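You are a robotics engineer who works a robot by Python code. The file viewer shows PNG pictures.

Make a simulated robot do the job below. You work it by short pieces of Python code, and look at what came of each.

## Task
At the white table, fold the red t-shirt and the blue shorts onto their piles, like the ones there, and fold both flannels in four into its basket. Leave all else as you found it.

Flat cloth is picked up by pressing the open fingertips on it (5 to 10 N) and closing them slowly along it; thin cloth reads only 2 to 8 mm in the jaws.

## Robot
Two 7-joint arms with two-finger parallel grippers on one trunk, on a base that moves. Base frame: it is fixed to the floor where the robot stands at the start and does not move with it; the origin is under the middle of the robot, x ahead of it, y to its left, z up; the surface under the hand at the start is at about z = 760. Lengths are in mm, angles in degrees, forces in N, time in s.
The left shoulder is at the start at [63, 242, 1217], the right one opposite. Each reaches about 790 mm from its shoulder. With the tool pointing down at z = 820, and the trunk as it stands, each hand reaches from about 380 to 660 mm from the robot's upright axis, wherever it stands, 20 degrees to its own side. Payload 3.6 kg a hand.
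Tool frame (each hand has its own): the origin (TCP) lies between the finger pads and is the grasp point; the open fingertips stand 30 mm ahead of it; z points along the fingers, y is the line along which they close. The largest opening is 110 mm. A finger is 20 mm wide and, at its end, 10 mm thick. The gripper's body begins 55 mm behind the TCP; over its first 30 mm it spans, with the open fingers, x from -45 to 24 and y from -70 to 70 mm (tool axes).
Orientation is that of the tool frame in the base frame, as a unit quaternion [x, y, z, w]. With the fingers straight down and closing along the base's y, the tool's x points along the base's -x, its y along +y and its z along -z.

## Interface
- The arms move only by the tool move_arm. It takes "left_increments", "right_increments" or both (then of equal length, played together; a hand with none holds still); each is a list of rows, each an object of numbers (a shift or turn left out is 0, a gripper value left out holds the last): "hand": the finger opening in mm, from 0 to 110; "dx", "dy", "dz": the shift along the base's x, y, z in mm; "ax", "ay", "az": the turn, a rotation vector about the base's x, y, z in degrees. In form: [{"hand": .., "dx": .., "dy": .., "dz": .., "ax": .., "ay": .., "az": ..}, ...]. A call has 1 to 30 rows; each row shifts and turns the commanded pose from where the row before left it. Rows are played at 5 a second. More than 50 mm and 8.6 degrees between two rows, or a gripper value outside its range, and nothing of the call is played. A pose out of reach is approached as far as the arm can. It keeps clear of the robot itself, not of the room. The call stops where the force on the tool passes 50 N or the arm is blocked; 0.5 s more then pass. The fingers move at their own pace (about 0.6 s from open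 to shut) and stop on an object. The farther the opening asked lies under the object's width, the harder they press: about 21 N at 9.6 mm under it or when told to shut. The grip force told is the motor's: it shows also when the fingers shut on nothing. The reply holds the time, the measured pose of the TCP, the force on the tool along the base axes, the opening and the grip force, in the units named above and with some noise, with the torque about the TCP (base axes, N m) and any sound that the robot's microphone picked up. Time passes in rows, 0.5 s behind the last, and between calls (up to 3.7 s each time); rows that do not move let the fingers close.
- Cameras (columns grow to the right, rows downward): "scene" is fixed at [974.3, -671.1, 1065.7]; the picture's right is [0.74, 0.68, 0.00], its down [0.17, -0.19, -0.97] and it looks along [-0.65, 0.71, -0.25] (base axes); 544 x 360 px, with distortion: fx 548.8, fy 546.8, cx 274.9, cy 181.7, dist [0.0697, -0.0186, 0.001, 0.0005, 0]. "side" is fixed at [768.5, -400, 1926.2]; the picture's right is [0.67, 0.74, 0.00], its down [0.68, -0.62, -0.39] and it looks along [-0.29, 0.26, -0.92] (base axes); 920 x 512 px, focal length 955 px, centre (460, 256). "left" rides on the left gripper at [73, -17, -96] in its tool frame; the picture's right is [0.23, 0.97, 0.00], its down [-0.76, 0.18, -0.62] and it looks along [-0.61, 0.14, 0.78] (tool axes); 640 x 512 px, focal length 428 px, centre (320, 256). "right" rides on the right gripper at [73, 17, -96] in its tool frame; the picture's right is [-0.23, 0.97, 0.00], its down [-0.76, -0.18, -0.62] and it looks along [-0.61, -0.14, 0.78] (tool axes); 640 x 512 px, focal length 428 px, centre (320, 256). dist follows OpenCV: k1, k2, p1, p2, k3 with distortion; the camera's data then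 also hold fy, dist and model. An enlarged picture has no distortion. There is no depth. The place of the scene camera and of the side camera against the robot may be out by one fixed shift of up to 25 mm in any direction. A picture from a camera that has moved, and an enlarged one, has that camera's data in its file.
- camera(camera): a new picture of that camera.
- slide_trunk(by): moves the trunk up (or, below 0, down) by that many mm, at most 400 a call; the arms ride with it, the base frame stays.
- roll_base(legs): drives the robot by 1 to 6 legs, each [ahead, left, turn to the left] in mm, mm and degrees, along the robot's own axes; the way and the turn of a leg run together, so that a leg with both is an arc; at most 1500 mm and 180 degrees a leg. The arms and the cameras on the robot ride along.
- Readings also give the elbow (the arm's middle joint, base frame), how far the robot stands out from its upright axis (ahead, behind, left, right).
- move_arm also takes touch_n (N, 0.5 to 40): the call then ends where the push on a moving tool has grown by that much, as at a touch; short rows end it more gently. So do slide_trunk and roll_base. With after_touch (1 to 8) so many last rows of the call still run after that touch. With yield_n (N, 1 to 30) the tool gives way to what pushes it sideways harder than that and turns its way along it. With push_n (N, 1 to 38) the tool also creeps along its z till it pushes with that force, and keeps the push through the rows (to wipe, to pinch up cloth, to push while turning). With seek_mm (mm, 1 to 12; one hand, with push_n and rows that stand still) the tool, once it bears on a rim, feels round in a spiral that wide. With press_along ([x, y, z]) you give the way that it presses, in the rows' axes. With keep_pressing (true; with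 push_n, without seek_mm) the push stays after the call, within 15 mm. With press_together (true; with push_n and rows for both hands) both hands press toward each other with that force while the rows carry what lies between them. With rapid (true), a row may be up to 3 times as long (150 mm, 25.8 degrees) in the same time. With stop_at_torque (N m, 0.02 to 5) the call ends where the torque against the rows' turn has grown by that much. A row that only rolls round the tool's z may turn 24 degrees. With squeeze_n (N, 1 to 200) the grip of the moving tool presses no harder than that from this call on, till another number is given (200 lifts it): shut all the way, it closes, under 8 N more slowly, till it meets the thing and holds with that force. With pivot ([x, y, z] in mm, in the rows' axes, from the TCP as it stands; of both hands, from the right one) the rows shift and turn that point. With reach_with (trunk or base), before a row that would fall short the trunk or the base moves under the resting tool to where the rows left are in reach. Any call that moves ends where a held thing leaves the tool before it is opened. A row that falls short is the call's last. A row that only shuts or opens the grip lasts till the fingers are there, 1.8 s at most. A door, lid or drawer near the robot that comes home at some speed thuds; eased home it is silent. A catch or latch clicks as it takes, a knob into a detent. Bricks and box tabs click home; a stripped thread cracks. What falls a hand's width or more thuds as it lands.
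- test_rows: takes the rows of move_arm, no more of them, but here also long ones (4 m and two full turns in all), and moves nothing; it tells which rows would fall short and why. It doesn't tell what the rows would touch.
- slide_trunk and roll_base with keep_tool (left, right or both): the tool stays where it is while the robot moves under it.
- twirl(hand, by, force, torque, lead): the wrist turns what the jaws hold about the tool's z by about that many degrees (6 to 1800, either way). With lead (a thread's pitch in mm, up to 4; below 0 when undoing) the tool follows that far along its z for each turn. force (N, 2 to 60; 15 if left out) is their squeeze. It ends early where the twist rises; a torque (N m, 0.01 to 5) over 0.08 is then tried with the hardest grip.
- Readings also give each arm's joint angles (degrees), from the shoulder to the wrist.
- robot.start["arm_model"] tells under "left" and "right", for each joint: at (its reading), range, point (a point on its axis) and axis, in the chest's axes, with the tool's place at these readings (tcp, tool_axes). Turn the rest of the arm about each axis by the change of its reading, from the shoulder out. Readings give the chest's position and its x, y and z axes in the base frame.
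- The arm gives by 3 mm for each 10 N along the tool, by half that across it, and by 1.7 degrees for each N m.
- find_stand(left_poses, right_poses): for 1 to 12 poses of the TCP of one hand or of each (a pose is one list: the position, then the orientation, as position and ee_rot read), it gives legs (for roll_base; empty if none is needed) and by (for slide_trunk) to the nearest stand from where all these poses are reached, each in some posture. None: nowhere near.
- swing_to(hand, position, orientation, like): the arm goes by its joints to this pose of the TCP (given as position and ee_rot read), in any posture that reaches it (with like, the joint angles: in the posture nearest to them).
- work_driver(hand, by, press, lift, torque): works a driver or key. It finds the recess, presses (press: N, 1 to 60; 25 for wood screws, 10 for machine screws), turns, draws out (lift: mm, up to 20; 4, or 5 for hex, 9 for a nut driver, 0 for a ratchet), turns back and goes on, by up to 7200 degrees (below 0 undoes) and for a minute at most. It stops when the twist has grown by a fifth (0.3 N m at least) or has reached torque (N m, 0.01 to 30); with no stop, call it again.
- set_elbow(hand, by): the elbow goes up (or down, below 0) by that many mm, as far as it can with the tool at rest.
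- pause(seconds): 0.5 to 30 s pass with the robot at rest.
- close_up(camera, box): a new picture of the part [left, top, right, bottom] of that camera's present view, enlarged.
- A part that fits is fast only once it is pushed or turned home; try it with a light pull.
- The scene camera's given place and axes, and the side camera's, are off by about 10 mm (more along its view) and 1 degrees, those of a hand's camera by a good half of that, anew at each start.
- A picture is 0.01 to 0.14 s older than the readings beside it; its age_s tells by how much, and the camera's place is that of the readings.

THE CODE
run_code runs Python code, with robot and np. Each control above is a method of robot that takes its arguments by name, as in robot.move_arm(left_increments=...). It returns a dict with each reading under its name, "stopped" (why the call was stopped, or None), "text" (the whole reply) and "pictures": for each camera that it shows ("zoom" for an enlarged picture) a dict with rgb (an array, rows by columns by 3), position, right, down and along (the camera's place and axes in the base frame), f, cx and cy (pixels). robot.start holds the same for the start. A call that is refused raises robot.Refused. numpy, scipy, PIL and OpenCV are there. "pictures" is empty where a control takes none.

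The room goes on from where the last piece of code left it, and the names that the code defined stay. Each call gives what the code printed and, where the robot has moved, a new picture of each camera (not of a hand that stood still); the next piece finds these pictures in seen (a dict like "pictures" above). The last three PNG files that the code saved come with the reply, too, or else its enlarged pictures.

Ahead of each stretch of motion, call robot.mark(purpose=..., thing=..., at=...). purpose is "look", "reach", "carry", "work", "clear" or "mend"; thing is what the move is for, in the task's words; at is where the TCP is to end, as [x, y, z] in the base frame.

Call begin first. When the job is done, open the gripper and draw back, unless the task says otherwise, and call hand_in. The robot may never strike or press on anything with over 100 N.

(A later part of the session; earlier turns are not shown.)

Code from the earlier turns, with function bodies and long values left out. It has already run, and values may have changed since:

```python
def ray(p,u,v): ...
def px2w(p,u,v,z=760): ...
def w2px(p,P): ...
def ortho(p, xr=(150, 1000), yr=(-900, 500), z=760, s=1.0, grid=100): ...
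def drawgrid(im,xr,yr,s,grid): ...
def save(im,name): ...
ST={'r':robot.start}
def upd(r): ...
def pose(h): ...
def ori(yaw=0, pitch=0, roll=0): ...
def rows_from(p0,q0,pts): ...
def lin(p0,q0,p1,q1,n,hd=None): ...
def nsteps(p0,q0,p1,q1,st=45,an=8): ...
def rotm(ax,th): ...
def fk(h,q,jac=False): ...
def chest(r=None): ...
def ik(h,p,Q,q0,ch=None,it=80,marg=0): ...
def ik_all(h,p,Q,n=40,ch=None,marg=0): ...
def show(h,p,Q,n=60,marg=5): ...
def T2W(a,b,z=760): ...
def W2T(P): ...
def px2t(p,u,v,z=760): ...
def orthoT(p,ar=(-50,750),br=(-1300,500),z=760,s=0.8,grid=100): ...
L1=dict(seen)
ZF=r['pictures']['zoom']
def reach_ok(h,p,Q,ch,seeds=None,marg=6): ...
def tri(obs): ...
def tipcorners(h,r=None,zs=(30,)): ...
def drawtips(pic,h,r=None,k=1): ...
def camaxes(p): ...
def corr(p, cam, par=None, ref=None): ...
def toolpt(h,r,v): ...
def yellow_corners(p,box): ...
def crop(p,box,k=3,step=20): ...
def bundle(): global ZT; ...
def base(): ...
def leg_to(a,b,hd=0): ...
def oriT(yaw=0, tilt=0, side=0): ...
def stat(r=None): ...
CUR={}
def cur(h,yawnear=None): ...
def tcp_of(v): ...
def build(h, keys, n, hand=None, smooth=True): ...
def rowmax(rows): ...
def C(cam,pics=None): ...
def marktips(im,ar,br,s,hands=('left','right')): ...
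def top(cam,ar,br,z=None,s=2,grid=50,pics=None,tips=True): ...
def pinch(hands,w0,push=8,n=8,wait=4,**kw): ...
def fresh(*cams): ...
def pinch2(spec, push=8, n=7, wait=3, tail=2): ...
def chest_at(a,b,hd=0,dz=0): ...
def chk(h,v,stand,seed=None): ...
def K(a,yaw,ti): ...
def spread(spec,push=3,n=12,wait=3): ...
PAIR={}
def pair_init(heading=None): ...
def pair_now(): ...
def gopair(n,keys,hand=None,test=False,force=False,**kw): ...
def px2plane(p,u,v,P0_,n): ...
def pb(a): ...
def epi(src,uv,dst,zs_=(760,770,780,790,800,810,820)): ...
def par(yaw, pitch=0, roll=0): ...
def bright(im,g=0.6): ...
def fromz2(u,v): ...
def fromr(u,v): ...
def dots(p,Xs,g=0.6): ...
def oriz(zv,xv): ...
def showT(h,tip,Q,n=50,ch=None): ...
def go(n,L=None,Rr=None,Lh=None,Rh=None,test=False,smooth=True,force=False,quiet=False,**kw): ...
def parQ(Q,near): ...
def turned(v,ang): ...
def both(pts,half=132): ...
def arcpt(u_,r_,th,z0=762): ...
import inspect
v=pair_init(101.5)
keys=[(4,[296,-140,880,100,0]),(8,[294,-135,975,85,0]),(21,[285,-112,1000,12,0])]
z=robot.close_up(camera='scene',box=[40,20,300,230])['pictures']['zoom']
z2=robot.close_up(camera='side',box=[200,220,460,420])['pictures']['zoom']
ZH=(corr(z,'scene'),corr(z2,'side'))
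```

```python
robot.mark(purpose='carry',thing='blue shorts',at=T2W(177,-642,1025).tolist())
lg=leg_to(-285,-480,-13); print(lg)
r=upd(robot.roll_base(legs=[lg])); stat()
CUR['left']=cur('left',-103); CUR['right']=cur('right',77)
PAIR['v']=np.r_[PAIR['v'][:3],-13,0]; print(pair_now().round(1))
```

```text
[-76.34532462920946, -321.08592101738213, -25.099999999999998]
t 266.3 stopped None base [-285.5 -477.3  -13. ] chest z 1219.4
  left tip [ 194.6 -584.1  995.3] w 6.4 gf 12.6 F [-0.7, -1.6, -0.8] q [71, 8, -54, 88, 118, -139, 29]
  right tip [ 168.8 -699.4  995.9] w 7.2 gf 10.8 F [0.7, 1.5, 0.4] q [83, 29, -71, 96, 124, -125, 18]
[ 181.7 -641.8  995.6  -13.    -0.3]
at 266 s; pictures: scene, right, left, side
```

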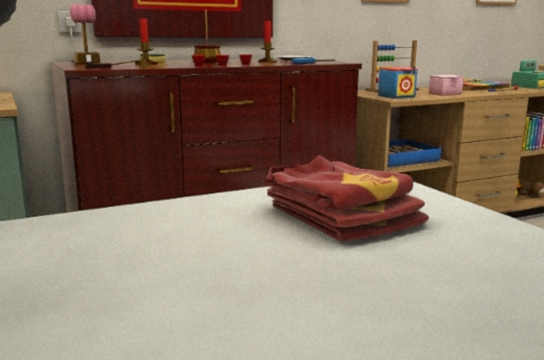

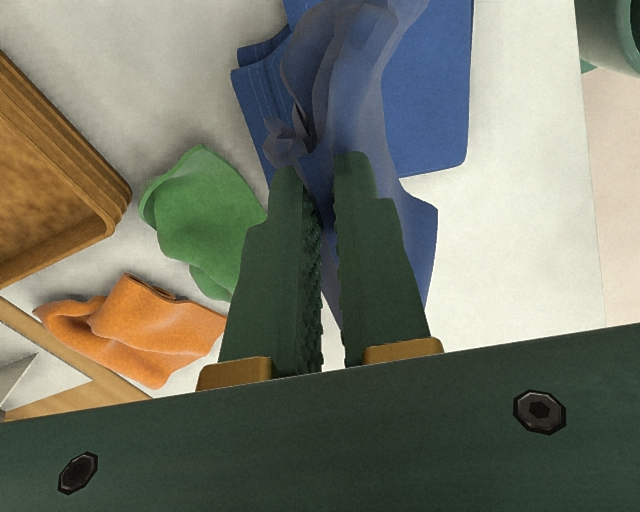

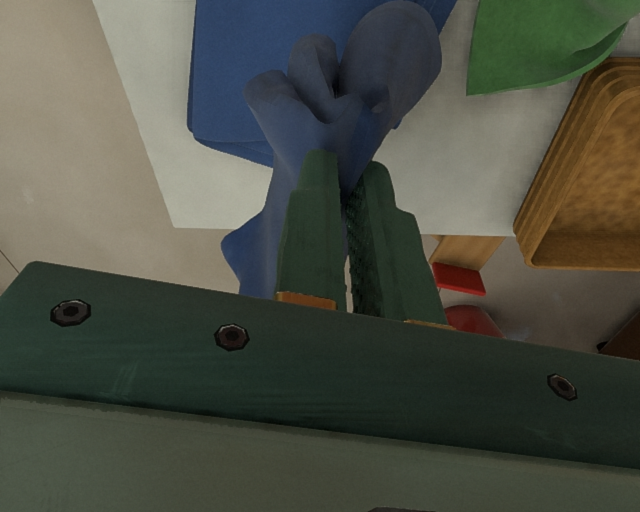

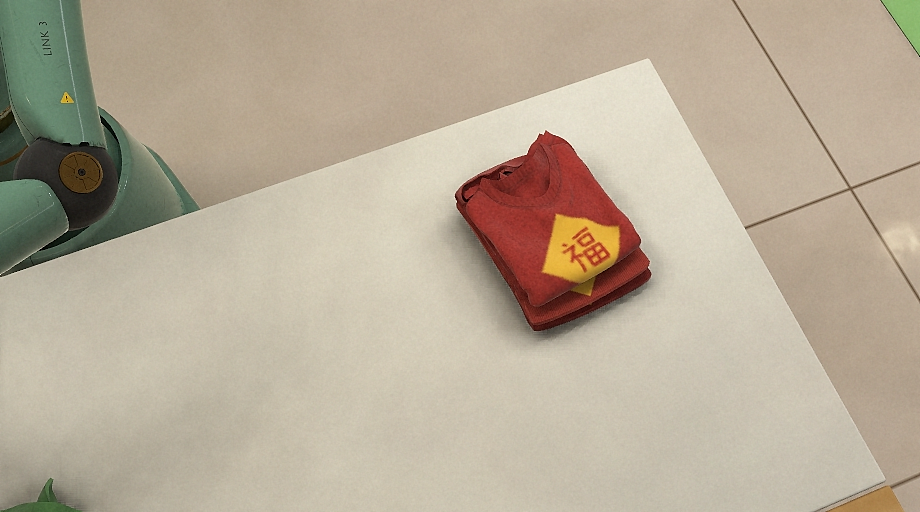

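```python
L2=fresh('left','right')
p1=C('right',L1); pl=C('left',L2); pr=C('right',L2)
for nm,obs in dict(nearR=[(p1,(51,148)),(pl,(193,133))],nearL=[(p1,(70,30)),(pr,(465,165))],farR=[(p1,(200,167)),(pr,(232,70))],farRlow=[(pr,(238,49)),(p1,(200,167))],greencorner=[(p1,(244,161)),(pl,(467,95))],tablecorner=[(p1,(31,211)),(pl,(174,228))]).items():
    X,res=tri(obs); print(nm,W2T(X).round(1),res.round(1))
a=top('right',(0,450),(-860,-420),z=795,s=1.5,pics=L2,tips=False); b=top('left',(0,450),(-860,-420),z=795,s=1.5,pics=L2,tips=False); c=top('right',(0,450),(-860,-420),z=795,s=1.5,pics=L1,tips=False)
save(np.hstack([a,b,c]),'a.png')
```

```text
nearR [  73.3 -685.7  806.7] [1.7 1.7]
nearL [ 107.  -545.1  787.7] [0.3 0.3]
farR [ 241.3 -697.3  778.5] [0.9 0.9]
farRlow [ 236.7 -706.3  765.5] [4.9 4.9]
greencorner [ 295.1 -656.4  796.9] [3.7 3.7]
tablecorner [  52.4 -753.8  850.1] [1.3 1.3]
at 270 s; pictures: a.png
```

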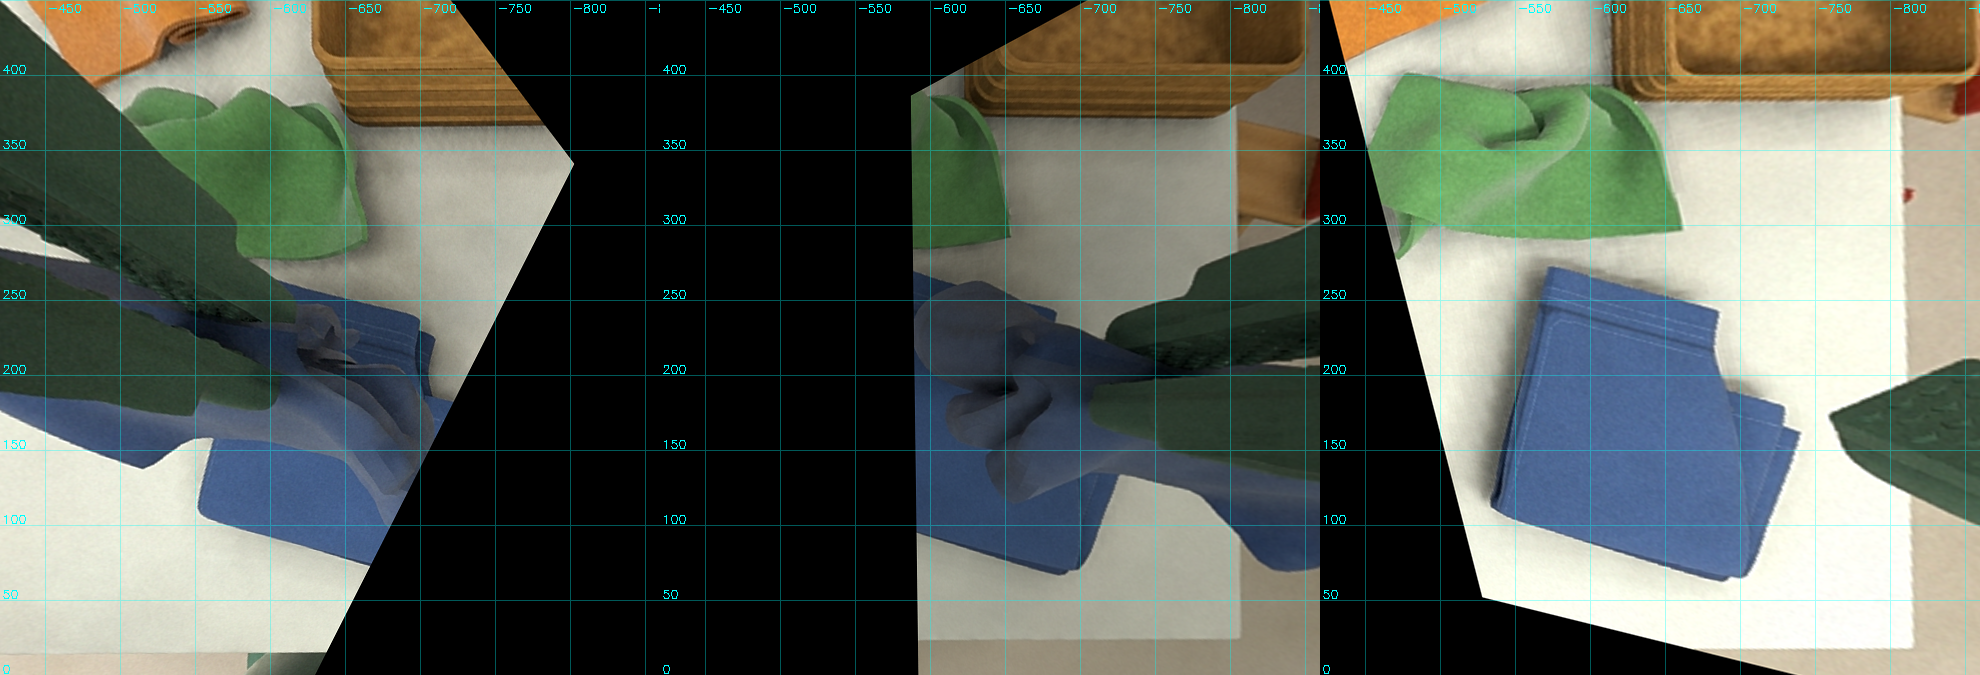

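```python
for nm,o in dict(wR=[(ZH[0],(264,320)),(ZH[1],(473,448))],wL=[(ZH[0],(391,288)),(ZH[1],(678,340))],legR=[(ZH[0],(160,288)),(ZH[1],(335,433))]).items():
    X,res=tri(o); P=W2T(X); d=P[:2]-[285,-112.4]; c,s=np.cos(np.radians(12)),np.sin(np.radians(12))
    print(nm,P.round(1),res.round(1),'fwd,left,below',round(c*d[0]+s*d[1]),round(-s*d[0]+c*d[1]),round(995.6-P[2]))
keys=[(4,[256,-660,958,-13,0]),(6,[250,-659,930,-13,3]),(12,[176,-644,868,-13,16]),(18,[102,-630,808,-13,28])]
gopair(18,keys,test=True)
```

```text
wR [ 332.6 -129.6  851. ] [0.4 0.4] fwd,left,below 43 -27 145
wL [321.1 -30.1 858.5] [0.4 0.4] fwd,left,below 52 73 137
legR [ 310.6 -187.5  874.7] [5.2 5.2] fwd,left,below 9 -79 121
test {'left_increments': (np.float64(31.6), np.float64(2.3)), 'right_increments': (np.float64(32.1), np.float64(2.3))} every row is in reach
at 270 s; pictures: scene, side
```

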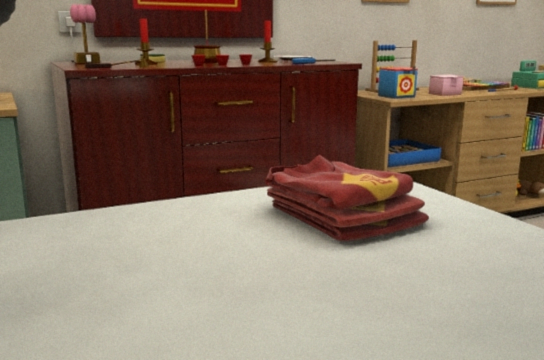

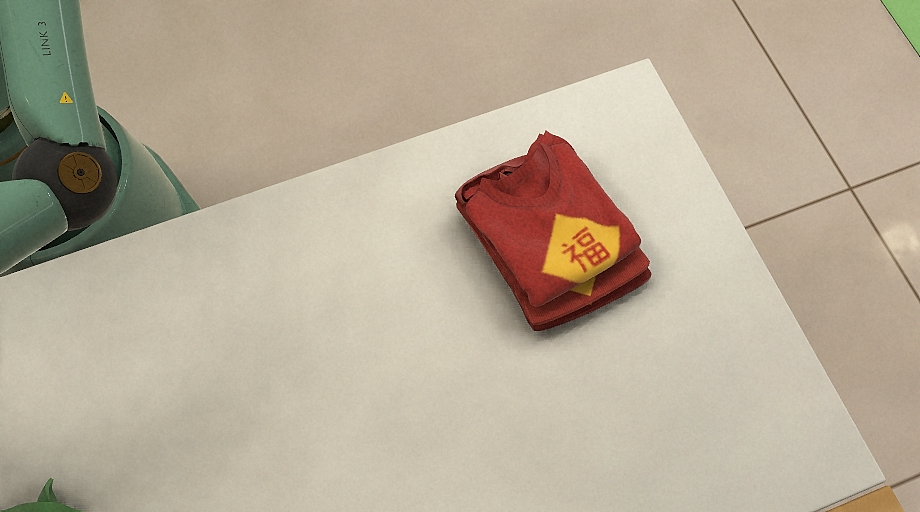

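```python
keys=[(5,[228,-655,940,-13,14]),(8,[214,-652,899,-13,20]),(13,[158,-641,858,-13,25]),(19,[102,-630,810,-13,28])]
robot.mark(purpose='carry',thing='blue shorts',at=T2W(88,-627,836).tolist())
r=gopair(19,keys)
```

```text
t 273.8 stopped None base [-285.5 -477.3  -13. ] chest z 1220.1
  left tip [ 114.4 -573.8  810. ] w 6.4 gf 12.1 F [-0.5, -2.1, 0.2] q [33, 15, -66, 111, 42, -106, 12]
  right tip [  88.  -688.2  810.8] w 6.8 gf 10.2 F [0.6, 1.4, 0.6] q [44, 38, -77, 122, 49, -101, 20]
  > left joints allow a turn about the tool's z of: [250.0, -100.0] | right joints allow a turn about the tool's z of: [210.0, -240.0]
at 274 s; pictures: scene, right, left, side
```

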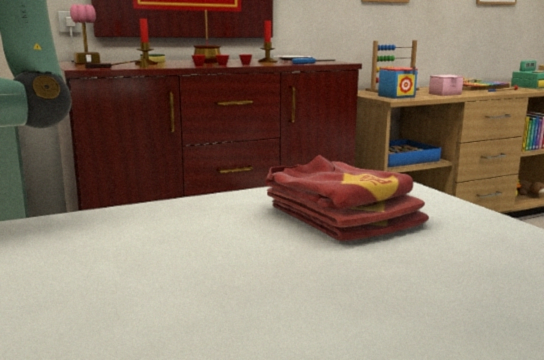

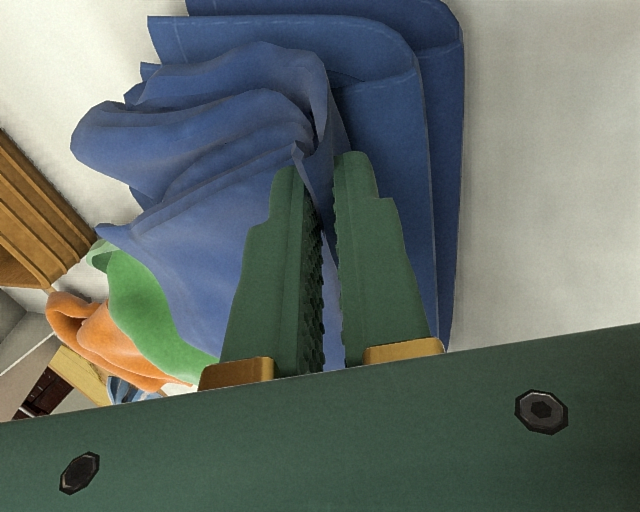

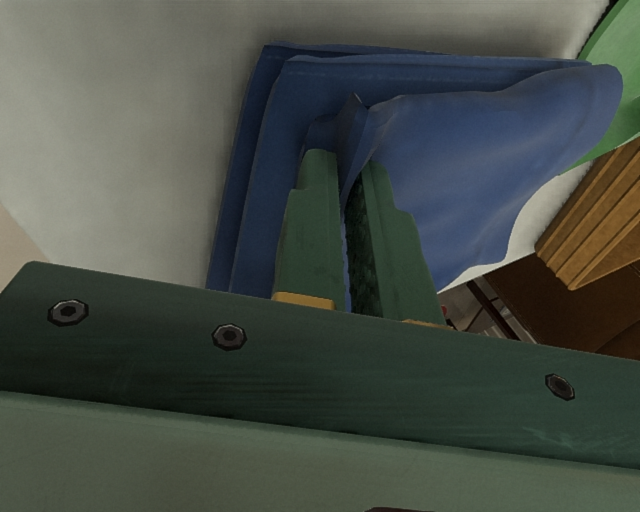

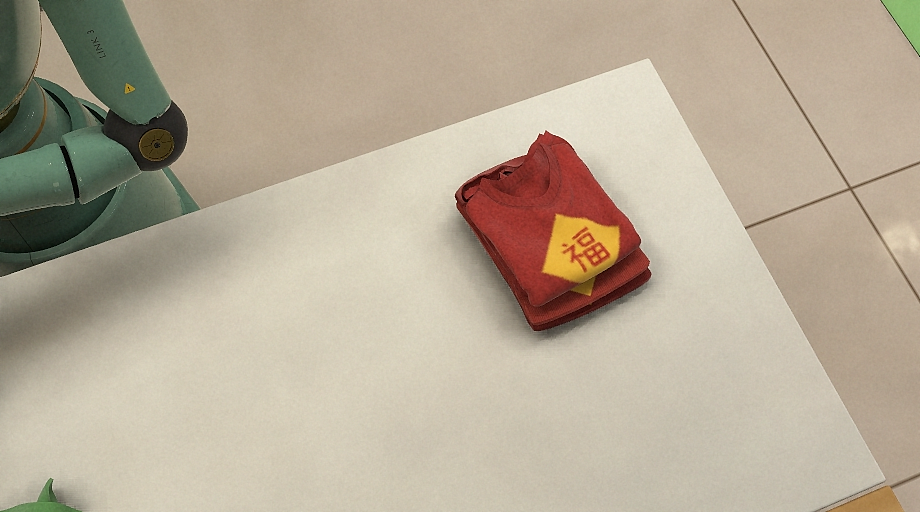

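```python
L3=fresh('left','right')
ql=C('left',L3); qr=C('right',L3)
for nm,obs in dict(nearL=[(p1,(70,30)),(pr,(465,165)),(ql,(285,60))],hemR=[(p1,(150,184)),(qr,(147,17))]).items():
    X,res=tri(obs); print(nm,W2T(X).round(1),res.round(1))
a=top('left',(0,350),(-800,-480),z=790,s=2,pics=L3); b=top('right',(0,350),(-800,-480),z=790,s=2,pics=L3)
save(np.hstack([a,b]),'a.png')
z=robot.close_up(camera='left',box=[200,20,640,300])['pictures']['zoom']; save(z['rgb'],'b.png')
z=robot.close_up(camera='right',box=[50,0,480,320])['pictures']['zoom']; save(z['rgb'],'c.png')
```

```text
nearL [ 106.9 -543.6  785.7] [2.3 0.4 2.3]
hemR [ 173.3 -754.3  764.1] [2. 2.]
at 274 s; pictures: a.png, b.png, c.png
```

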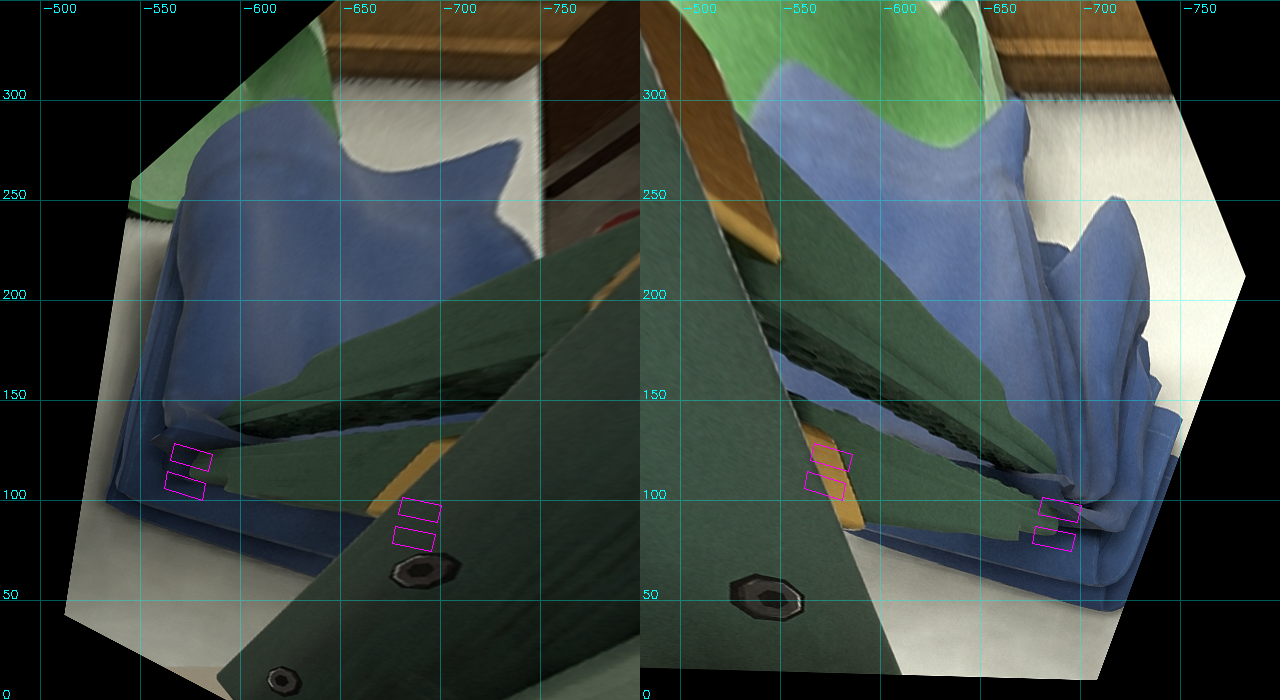

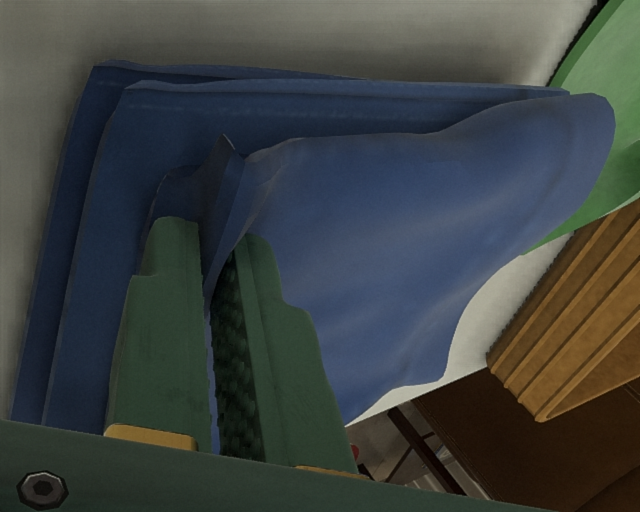

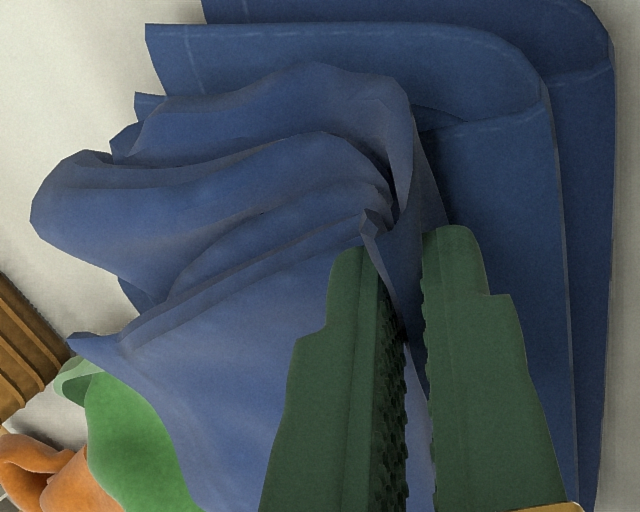

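```python
robot.mark(purpose='clear',thing='blue shorts',at=T2W(70,-615,880).tolist())
keys=[(3,[97,-620,806,-13,30]),(5,[96,-620,806,-13,30]),(8,[84,-617,808,-13,30]),(11,[66,-613,850,-13,26])]
r=gopair(11,keys,hand=[(1,0),(3,0),(4,16),(6,28),(11,34)])
```

```text
t 287.0 stopped None base [-285.5 -477.3  -13. ] chest z 1220.1
  left tip [  78.3 -554.4  849.6] w 32.4 gf 0.0 F [0.2, -0.6, 0.2] q [28, 15, -62, 123, 50, -124, 17]
  right tip [  54.3 -670.9  849.9] w 33.6 gf 0.1 F [-0.3, 0.3, 0.4] q [43, 36, -74, 132, 60, -119, 30]
  > left joints allow a turn about the tool's z of: [260.0, -90.0] | right joints allow a turn about the tool's z of: [200.0, -240.0]
at 287 s; pictures: scene, right, left, side
```

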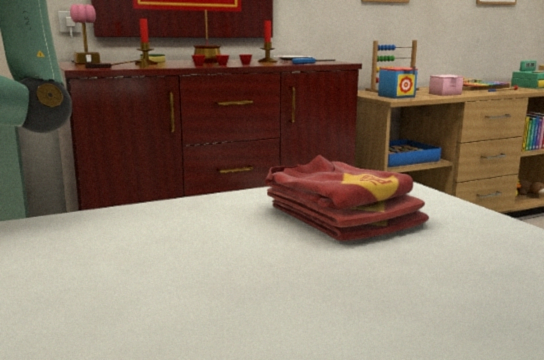

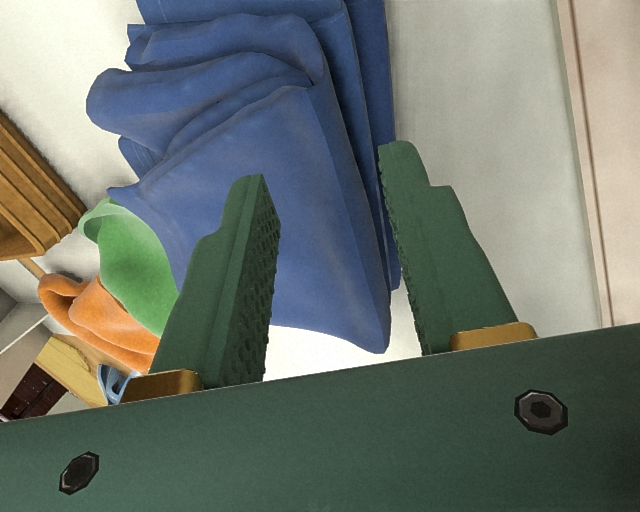

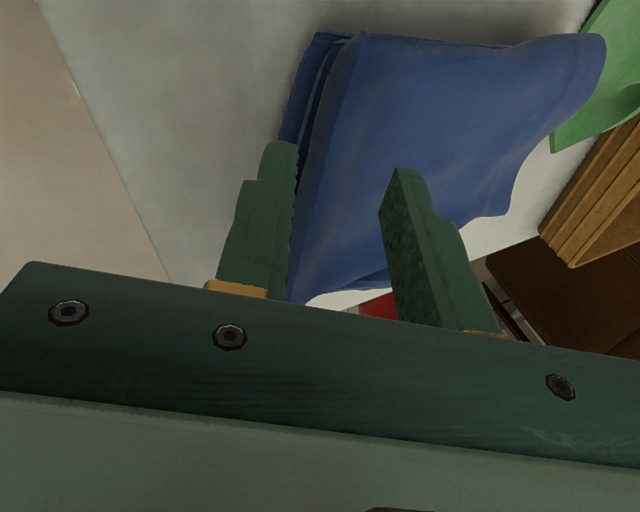

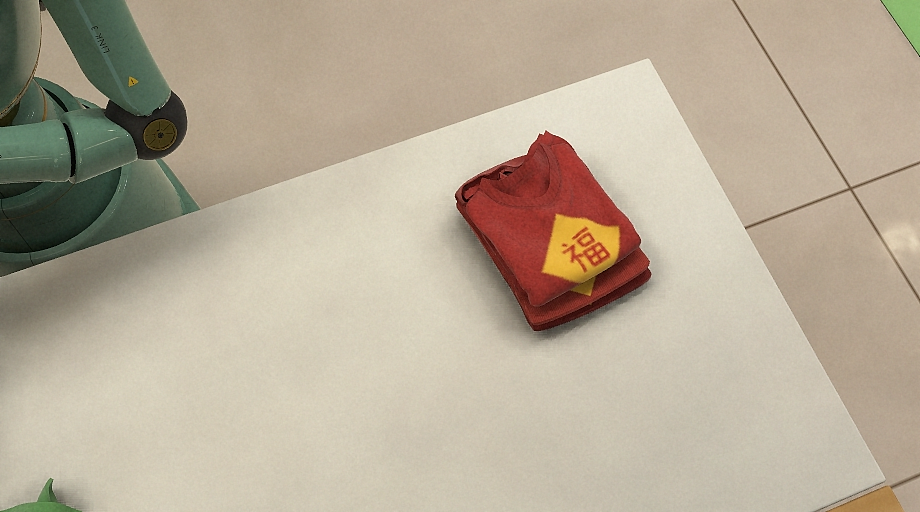

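```python
robot.mark(purpose='reach',thing='green flannel',at=T2W(270,-700,990).tolist())
r=go(12,L=[(4,[130,-520,930,-101,22,0]),(12,[290,-410,975,-95,12,0])],Rr=[(4,[110,-680,930,79,22,0]),(12,[265,-715,975,85,16,0])],Lh=[(1,34),(8,90)],Rh=[(1,34),(8,90)])
```

```text
t 288.1 stopped None base [-285.5 -477.3  -13. ] chest z 1220.1
  left tip [ 104.9 -537.9  901.2] w 50.4 gf 0.0 F [0.0, -0.2, 0.2] q [19, -7, -42, 121, 59, -163, 18]
  right tip [  94.3 -676.4  916.5] w 49.6 gf 0.0 F [-0.3, 0.3, 0.5] q [55, 35, -67, 130, 82, -123, 29]
  > left hand out of reach, approached as far as the arm can: row 3 (row 3: the arm would meet the robot's body; short by 20.0 mm and 3.0 degrees) | left joints allow a turn about the tool's z of: [190.0, 0.0] | right joints allow a turn about the tool's z of: [170.0, -200.0]
at 288 s; pictures: scene, right, left, side
```

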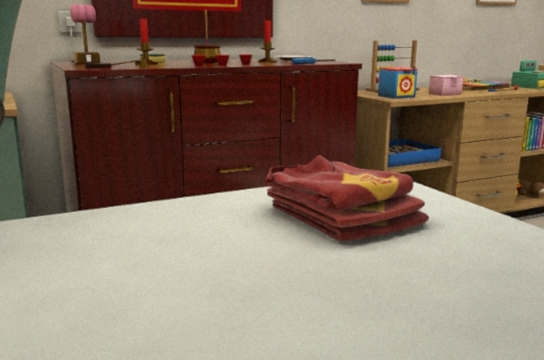

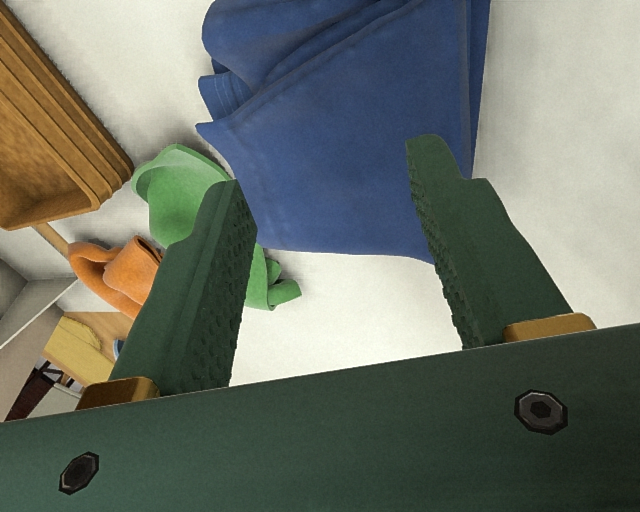

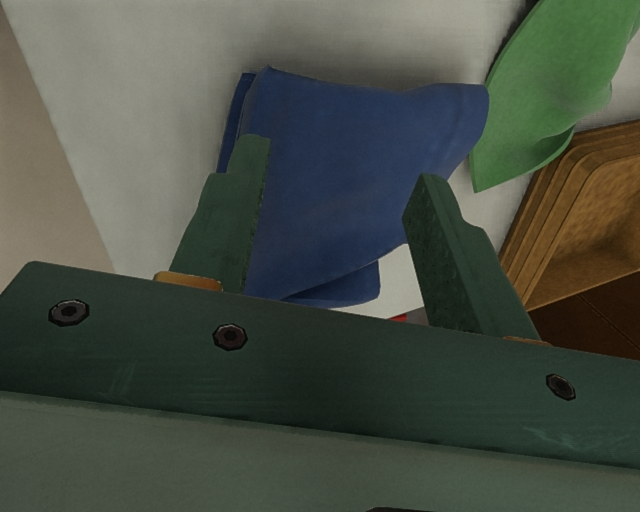

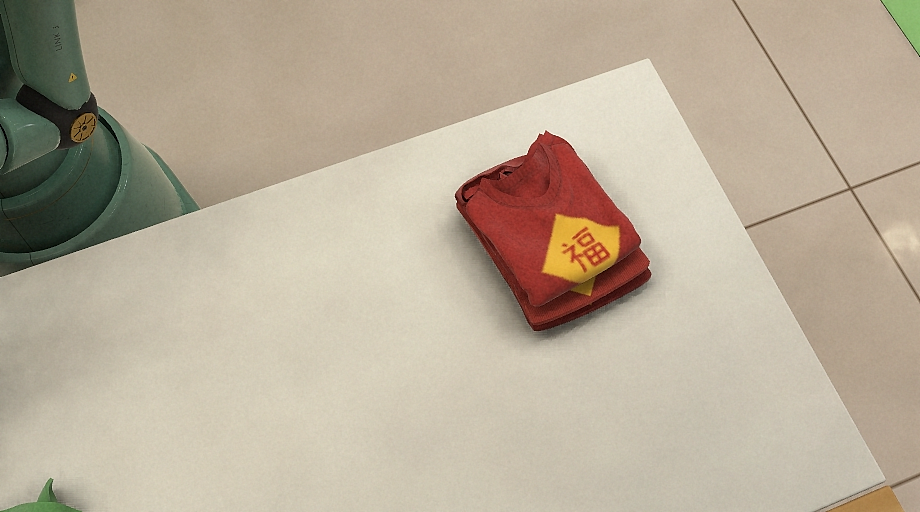

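```python
L4=fresh('left','right')
CUR['left']=cur('left',-100); CUR['right']=cur('right',80); print(CUR['left'].round(1),CUR['right'].round(1)); print(ST['r']['text'])
kl=[(4,[195,-480,915,-98,24,0]),(10,[290,-410,975,-95,14,0])]; kr=[(10,[265,-715,975,85,16,0])]
r=go(10,L=kl,Rr=kr,Lh=[(1,52),(7,90)],Rh=[(1,52),(7,90)])
```

```text
[ 104.9 -537.9  901.2 -101.7   22.6   -4. ] [  94.3 -676.4  916.5   78.6   22.8   -0.1]
clock: 288.1
left_position: [89.5, -607.7, 928.8]
left_ee_rot: [0.863, 0.465, 0.101, 0.171]
left_force: [0.0, -0.2, 0.2]
left_torque: [0.05, 0.01, 0.02]
left_grip_width: 50.4
left_finger_force: 0.0
left_joint angles: [19.1, -6.8, -42.1, 121.3, 58.6, -162.9, 18.0]
left_elbow: [-16.9, -349.0, 922.0]
left hand out of reach, approached as far as the arm can: row 3 (row 3: the arm would meet the robot's body; short by 20.0 mm and 3.0 degrees)
right_position: [29.4, -735.2, 944.2]
right_ee_rot: [-0.473, 0.859, -0.151, 0.127]
right_force: [-0.3, 0.3, 0.5]
right_torque: [-0.04, -0.02, -0.02]
right_grip_width: 49.6
right_finger_force: 0.0
right_joint angles: [55.0, 35.1, -66.7, 129.7, 82.3, -122.8, 28.8]
right_elbow: [-242.1, -901.9, 1046.1]
left joints allow a turn about the tool's z of: [190.0, 0.0]
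right joints allow a turn about the tool's z of: [170.0, -200.0]
trunk travel left (down, up): [-333.0, 430.0]
robot x, y, heading: [-243.6, -417.9, -33.9]
stands out: [450.0, 300.0, 300.0, 470.0]
chest position: [-207.7, -443.0, 1220.1]
chest axes: [[0.8233, -0.5548, -0.1199], [0.5588, 0.8293, -0.0003], [0.0996, -0.0668, 0.9928]]
NOT MOVED 10 {'left_increments': (np.float64(28.4), np.float64(2.8)), 'right_increments': (np.float64(18.8), np.float64(0.9))} left hand would fall short: row 10 (row 10: the arm would meet the robot's body; short by 22.0 mm and 3.0 degrees; another posture of the arm reaches the last pose; with reach_with the robot looks for a place from which the rows are in reach)
at 288 s; pictures: scene, side
```

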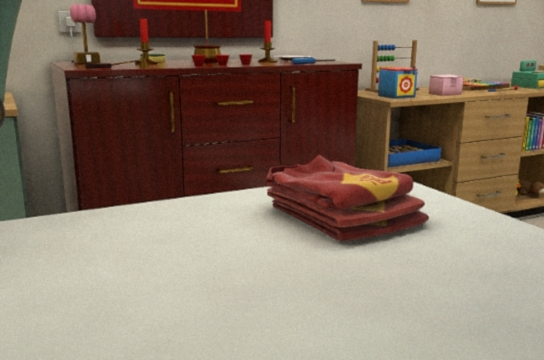

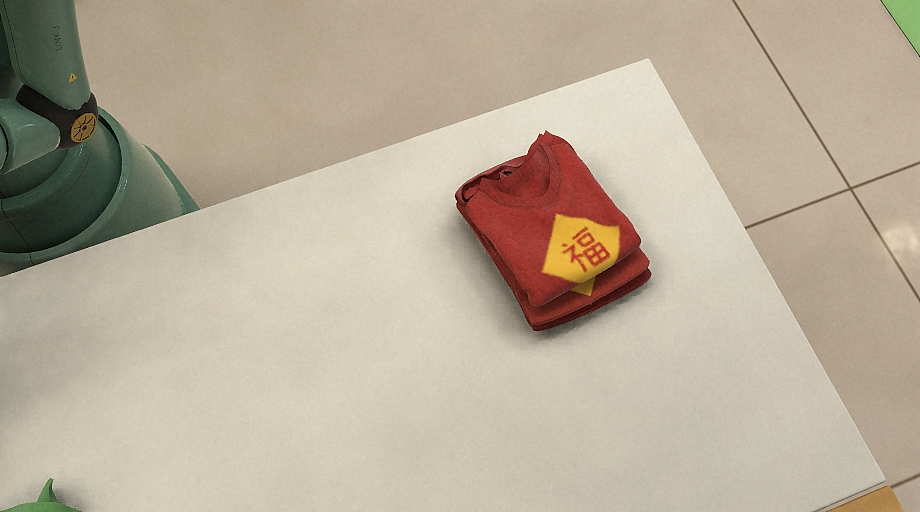

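```python
for e in ([290,-410,965,-95,24,0],[290,-410,950,-95,20,0],[290,-410,975,-95,30,0],[290,-410,940,-95,14,0]):
    go(10,L=[(4,[195,-480,905,-98,26,0]),(10,e)],test=True)
```

```text
test 10 {'left_increments': (np.float64(28.2), np.float64(2.1))} every row is in reach
test 10 {'left_increments': (np.float64(28.1), np.float64(2.2))} every row is in reach
test 10 {'left_increments': (np.float64(28.3), np.float64(2.0))} every row is in reach
test 10 {'left_increments': (np.float64(28.0), np.float64(3.5))} every row is in reach
at 288 s; pictures: scene, side
```

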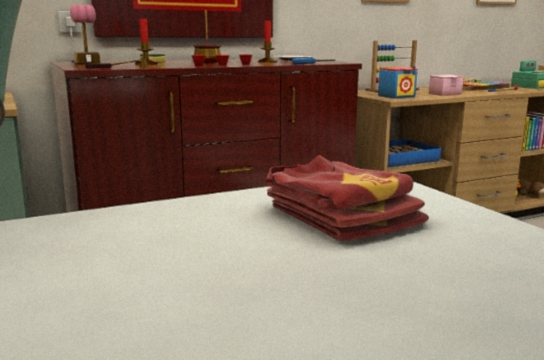

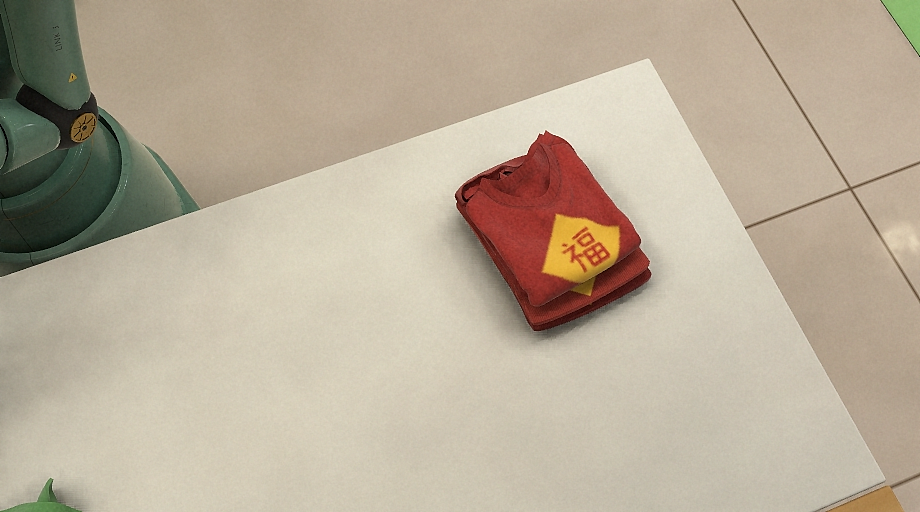

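```python
r=go(10,L=[(4,[195,-480,905,-98,26,0]),(10,[280,-405,950,-95,20,0])],Rr=[(10,[262,-715,965,85,18,0])],Lh=[(1,52),(7,90)],Rh=[(1,52),(7,90)])
```

```text
t 290.6 stopped None base [-285.5 -477.3  -13. ] chest z 1219.7
  left tip [ 280.6 -403.5  950.3] w 90.4 gf 0.0 F [0.6, 0.5, 0.0] q [42, 12, -22, 107, 86, -162, 14]
  right tip [ 262.5 -715.   965. ] w 90.0 gf 0.1 F [-0.6, 0.1, 1.4] q [70, 21, -57, 87, 90, -117, -8]
  > left joints allow a turn about the tool's z of: [180.0, -160.0] | right joints allow a turn about the tool's z of: [180.0, -160.0]
at 291 s; pictures: scene, right, left, side
```

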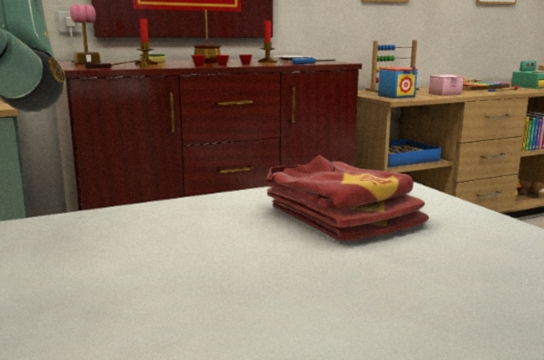

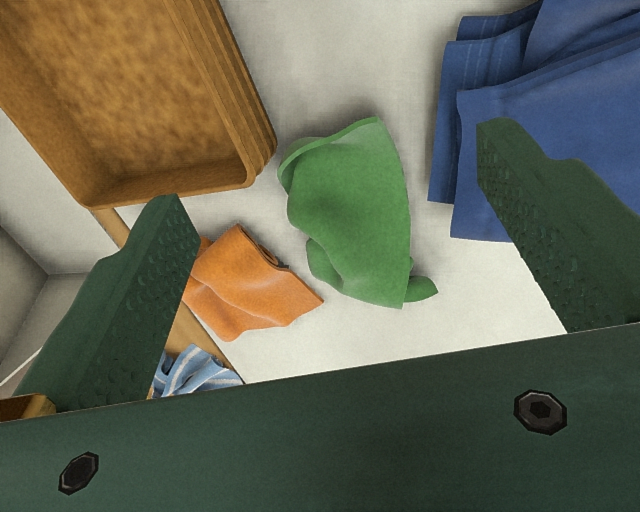

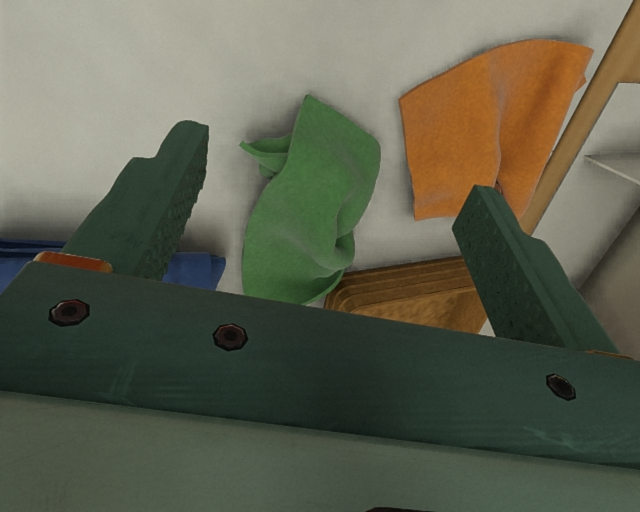

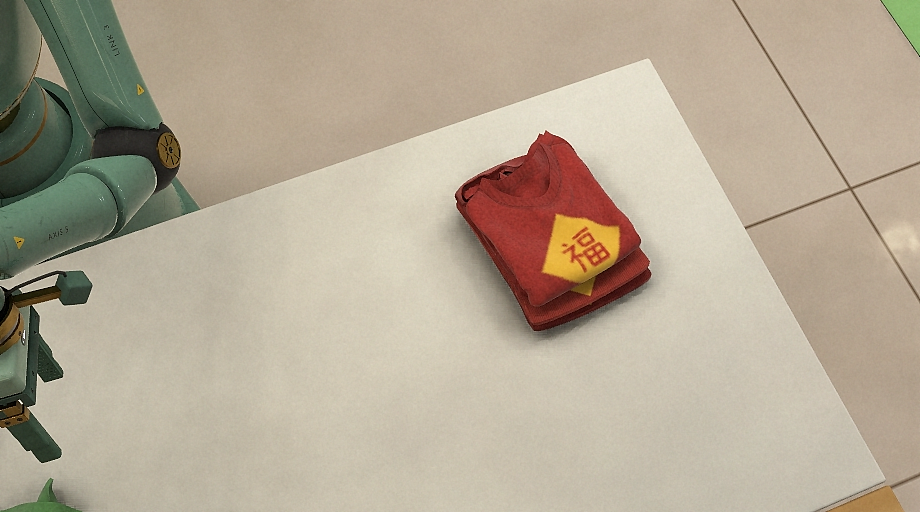

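```python
L5=fresh('left','right','side')
zl=robot.close_up(camera='left',box=[200,80,450,310])['pictures']['zoom']; save(zl['rgb'],'a.png')
zr=robot.close_up(camera='right',box=[230,100,490,320])['pictures']['zoom']; save(zr['rgb'],'b.png')
zo=robot.close_up(camera='left',box=[380,20,630,240])['pictures']['zoom']; save(zo['rgb'],'c.png')
zo2=robot.close_up(camera='right',box=[165,210,345,350])['pictures']['zoom']
Z5=dict(gl=corr(zl,'left',ref=L5['left']),gr=corr(zr,'right',ref=L5['right']),ol=corr(zo,'left',ref=L5['left']),orr=corr(zo2,'right',ref=L5['right']))
```

```text
at 291 s; pictures: a.png, b.png, c.png
```

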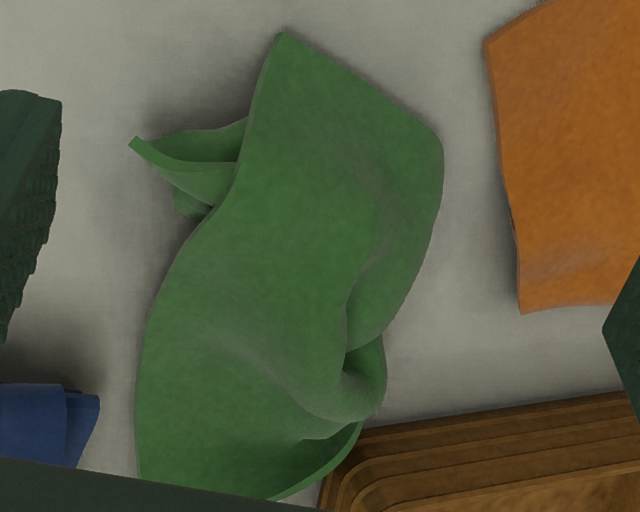

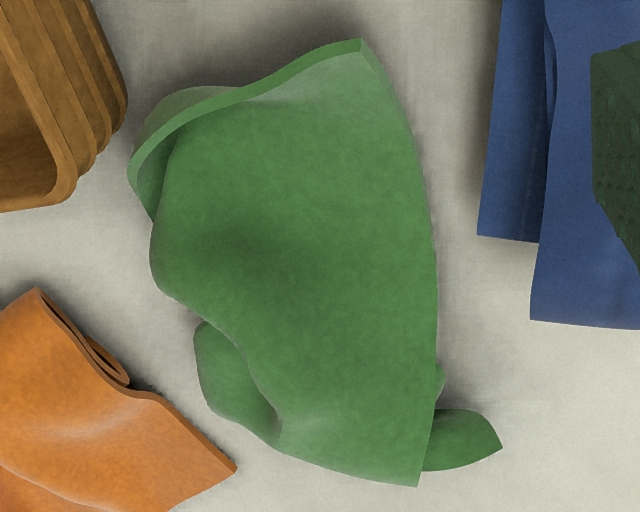

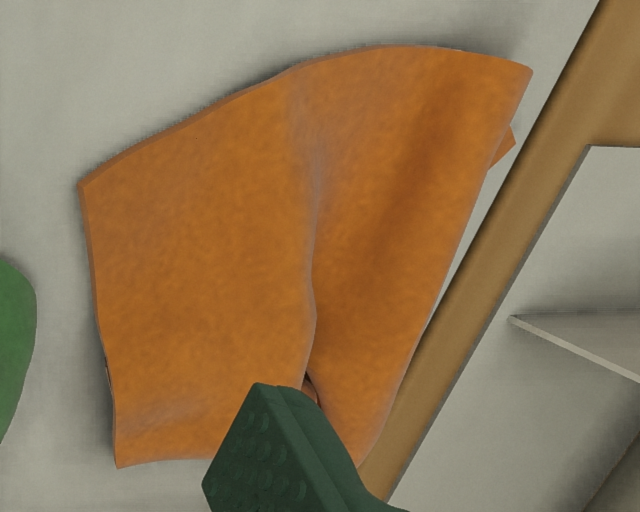

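```python
pl5=C('left',L5); pr5=C('right',L5); pl4=C('left',L4); pr4=C('right',L4)
O=dict(G1=[(Z5['gl'],(283,32)),(Z5['gr'],(417,486))],
 G2=[(Z5['gr'],(362,40)),(p1,(244,161)),(pl,(467,95)),(pl4,(475,191))],
 G3=[(Z5['gl'],(131,143)),(Z5['gr'],(502,447))],
 O1=[(Z5['ol'],(80,186)),(Z5['gr'],(236,468))],
 O2=[(Z5['ol'],(532,70)),(pr5,(229,340)),(pr,(157,389))],
 Ofold=[(Z5['ol'],(117,467)),(Z5['gr'],(37,289))],
 waistL=[(Z5['gr'],(530,318)),(Z5['gl'],(64,385))])
P={}
for k,o in O.items():
    X,res=tri(o); P[k]=W2T(X); print(k,P[k].round(1),res.round(1))
print(np.linalg.norm(P['G1']-P['G2']),np.linalg.norm(P['O1']-P['O2']))
a=top('left',(200,680),(-860,-340),z=775,s=1.6,pics=L5,tips=False); b=top('right',(200,680),(-860,-340),z=775,s=1.6,pics=L5,tips=False)
save(np.hstack([a,b]),'a.png'); save(zo2['rgb'],'b.png')
```

```text
G1 [ 332.  -437.   768.6] [4.1 4.1]
G2 [ 295.6 -661.5  786.1] [1.6 5.9 2.6 3.8]
G3 [ 284.3 -471.8  776.5] [0.7 0.7]
O1 [ 419.7 -443.3  761.2] [0.2 0.2]
O2 [ 575.2 -390.2  784. ] [3.2 2.  1.4]
Ofold [ 472.9 -566.9  766. ] [0.8 0.8]
waistL [ 259.2 -555.5  795.7] [0.6 0.6]
228.1225178920419 165.89815738075154
at 291 s; pictures: a.png, b.png
```

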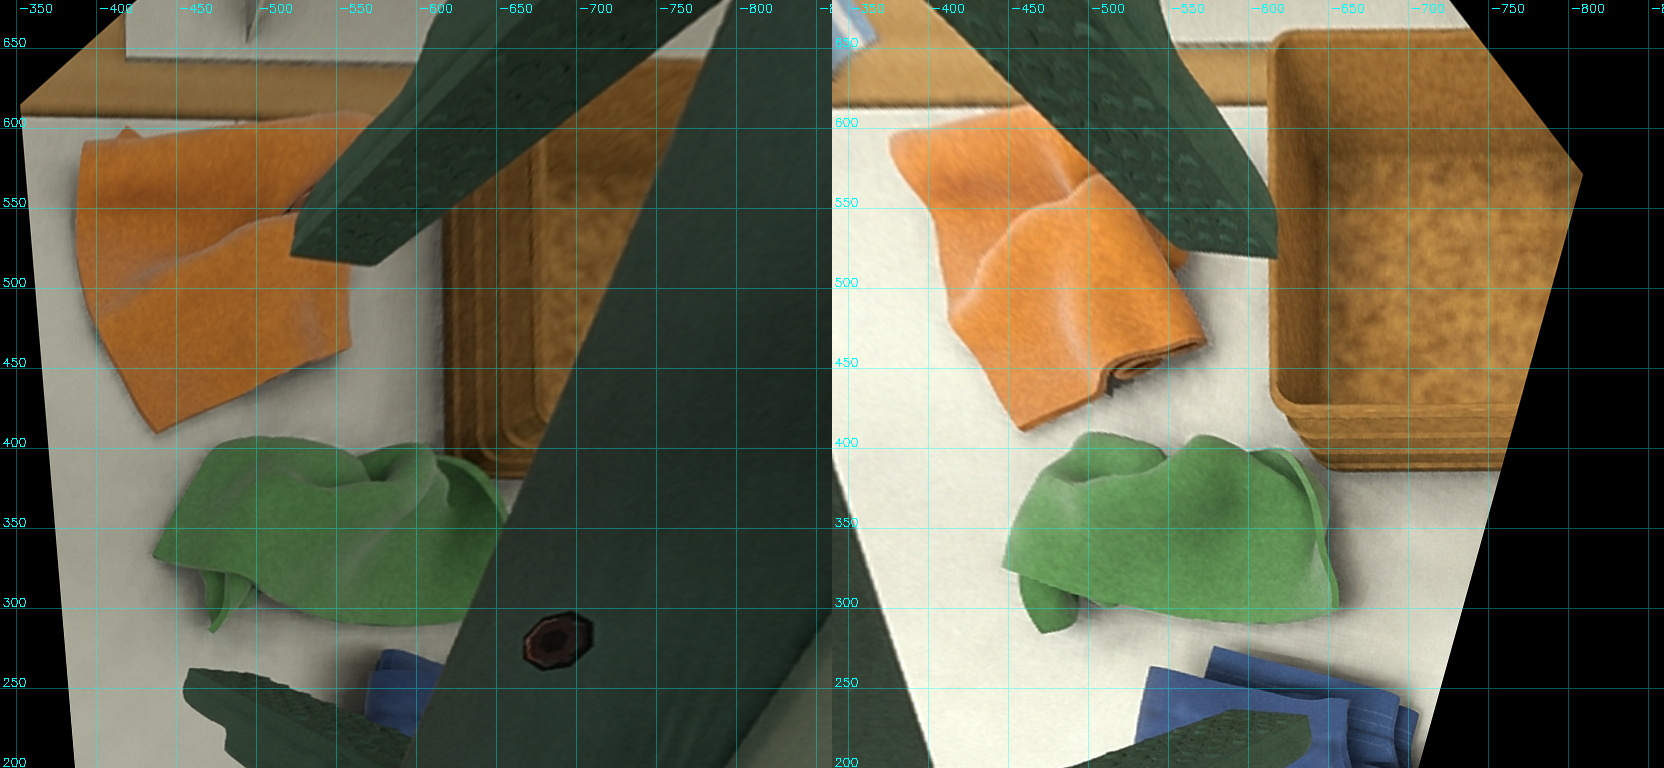

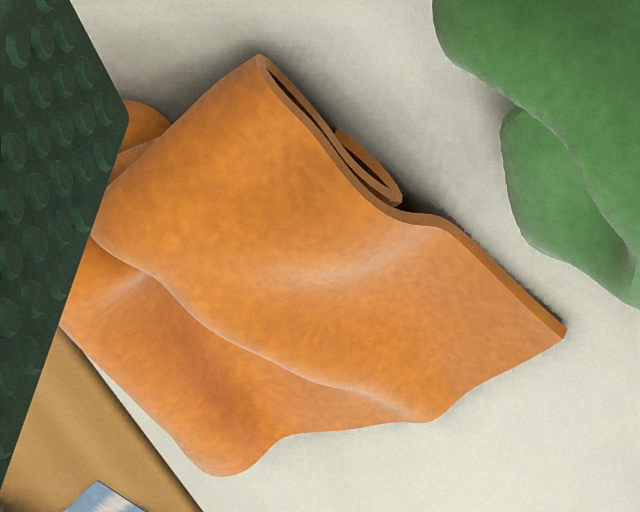

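```python
import cv2
def crop(p,box,k=4):
    im=p['rgb'][box[1]:box[3],box[0]:box[2]]
    return cv2.resize(im,None,fx=k,fy=k,interpolation=cv2.INTER_CUBIC)
X,res=tri([(Z5['gr'],(362,40)),(pl4,(475,191))]); print(W2T(X).round(1),res.round(1))
X,res=tri([(p1,(244,161)),(pl,(467,95)),(pr,(200,144))]); print('old',W2T(X).round(1),res.round(1))
a=crop(L4['left'],(450,60,620,210)); b=crop(L5['right'],(260,90,430,240)); c=crop(L4['right'],(110,110,280,260))
save(np.hstack([bright(a) if False else a,b,c]),'a.png')
zf=corr(ZF,'right',ref=L1['right'])
for nm,o in dict(rimNL=[(zf,(168,292)),(pr5,(250,184))],rimFL=[(zf,(400,332)),(pr5,(86,205))],rimNR=[(zf,(118,443)),(pl,(524,262))],footNL=[(zf,(172,250)),(pr5,(277,148))]).items():
    X,res=tri(o); print(nm,W2T(X).round(1),res.round(1))
```

```text
[ 294.5 -660.1  784.1] [1.8 1.8]
old [ 295.9 -662.3  787.2] [4.6 3.8 2. ]
rimNL [ 394.3 -640.7  820.1] [1.9 1.9]
rimFL [ 592.7 -640.6  814.4] [0.4 0.4]
rimNR [ 396.7 -835.6  806.9] [3.4 3.4]
footNL [ 397.8 -640.4  763. ] [1.5 1.5]
at 291 s; pictures: none, as the robot has not moved
```

View a.png

```text
The path a.png is not an absolute path, it should start with `/`. Maybe you meant /a.png?
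```

```python
save(np.hstack([a,b,c]),'b.png'); import os; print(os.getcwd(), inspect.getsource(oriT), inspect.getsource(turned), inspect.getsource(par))
```

```text
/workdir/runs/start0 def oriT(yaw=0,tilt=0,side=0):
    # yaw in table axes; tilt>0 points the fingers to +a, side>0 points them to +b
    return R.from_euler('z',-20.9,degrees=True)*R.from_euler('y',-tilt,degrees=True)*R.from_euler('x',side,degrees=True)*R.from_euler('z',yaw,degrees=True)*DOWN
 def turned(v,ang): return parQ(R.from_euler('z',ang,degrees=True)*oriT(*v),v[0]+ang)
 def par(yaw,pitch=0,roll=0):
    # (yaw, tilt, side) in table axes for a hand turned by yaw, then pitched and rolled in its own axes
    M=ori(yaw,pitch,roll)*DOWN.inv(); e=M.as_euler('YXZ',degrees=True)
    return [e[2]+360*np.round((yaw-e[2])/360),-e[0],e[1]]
at 291 s; pictures: none, as the robot has not moved
```

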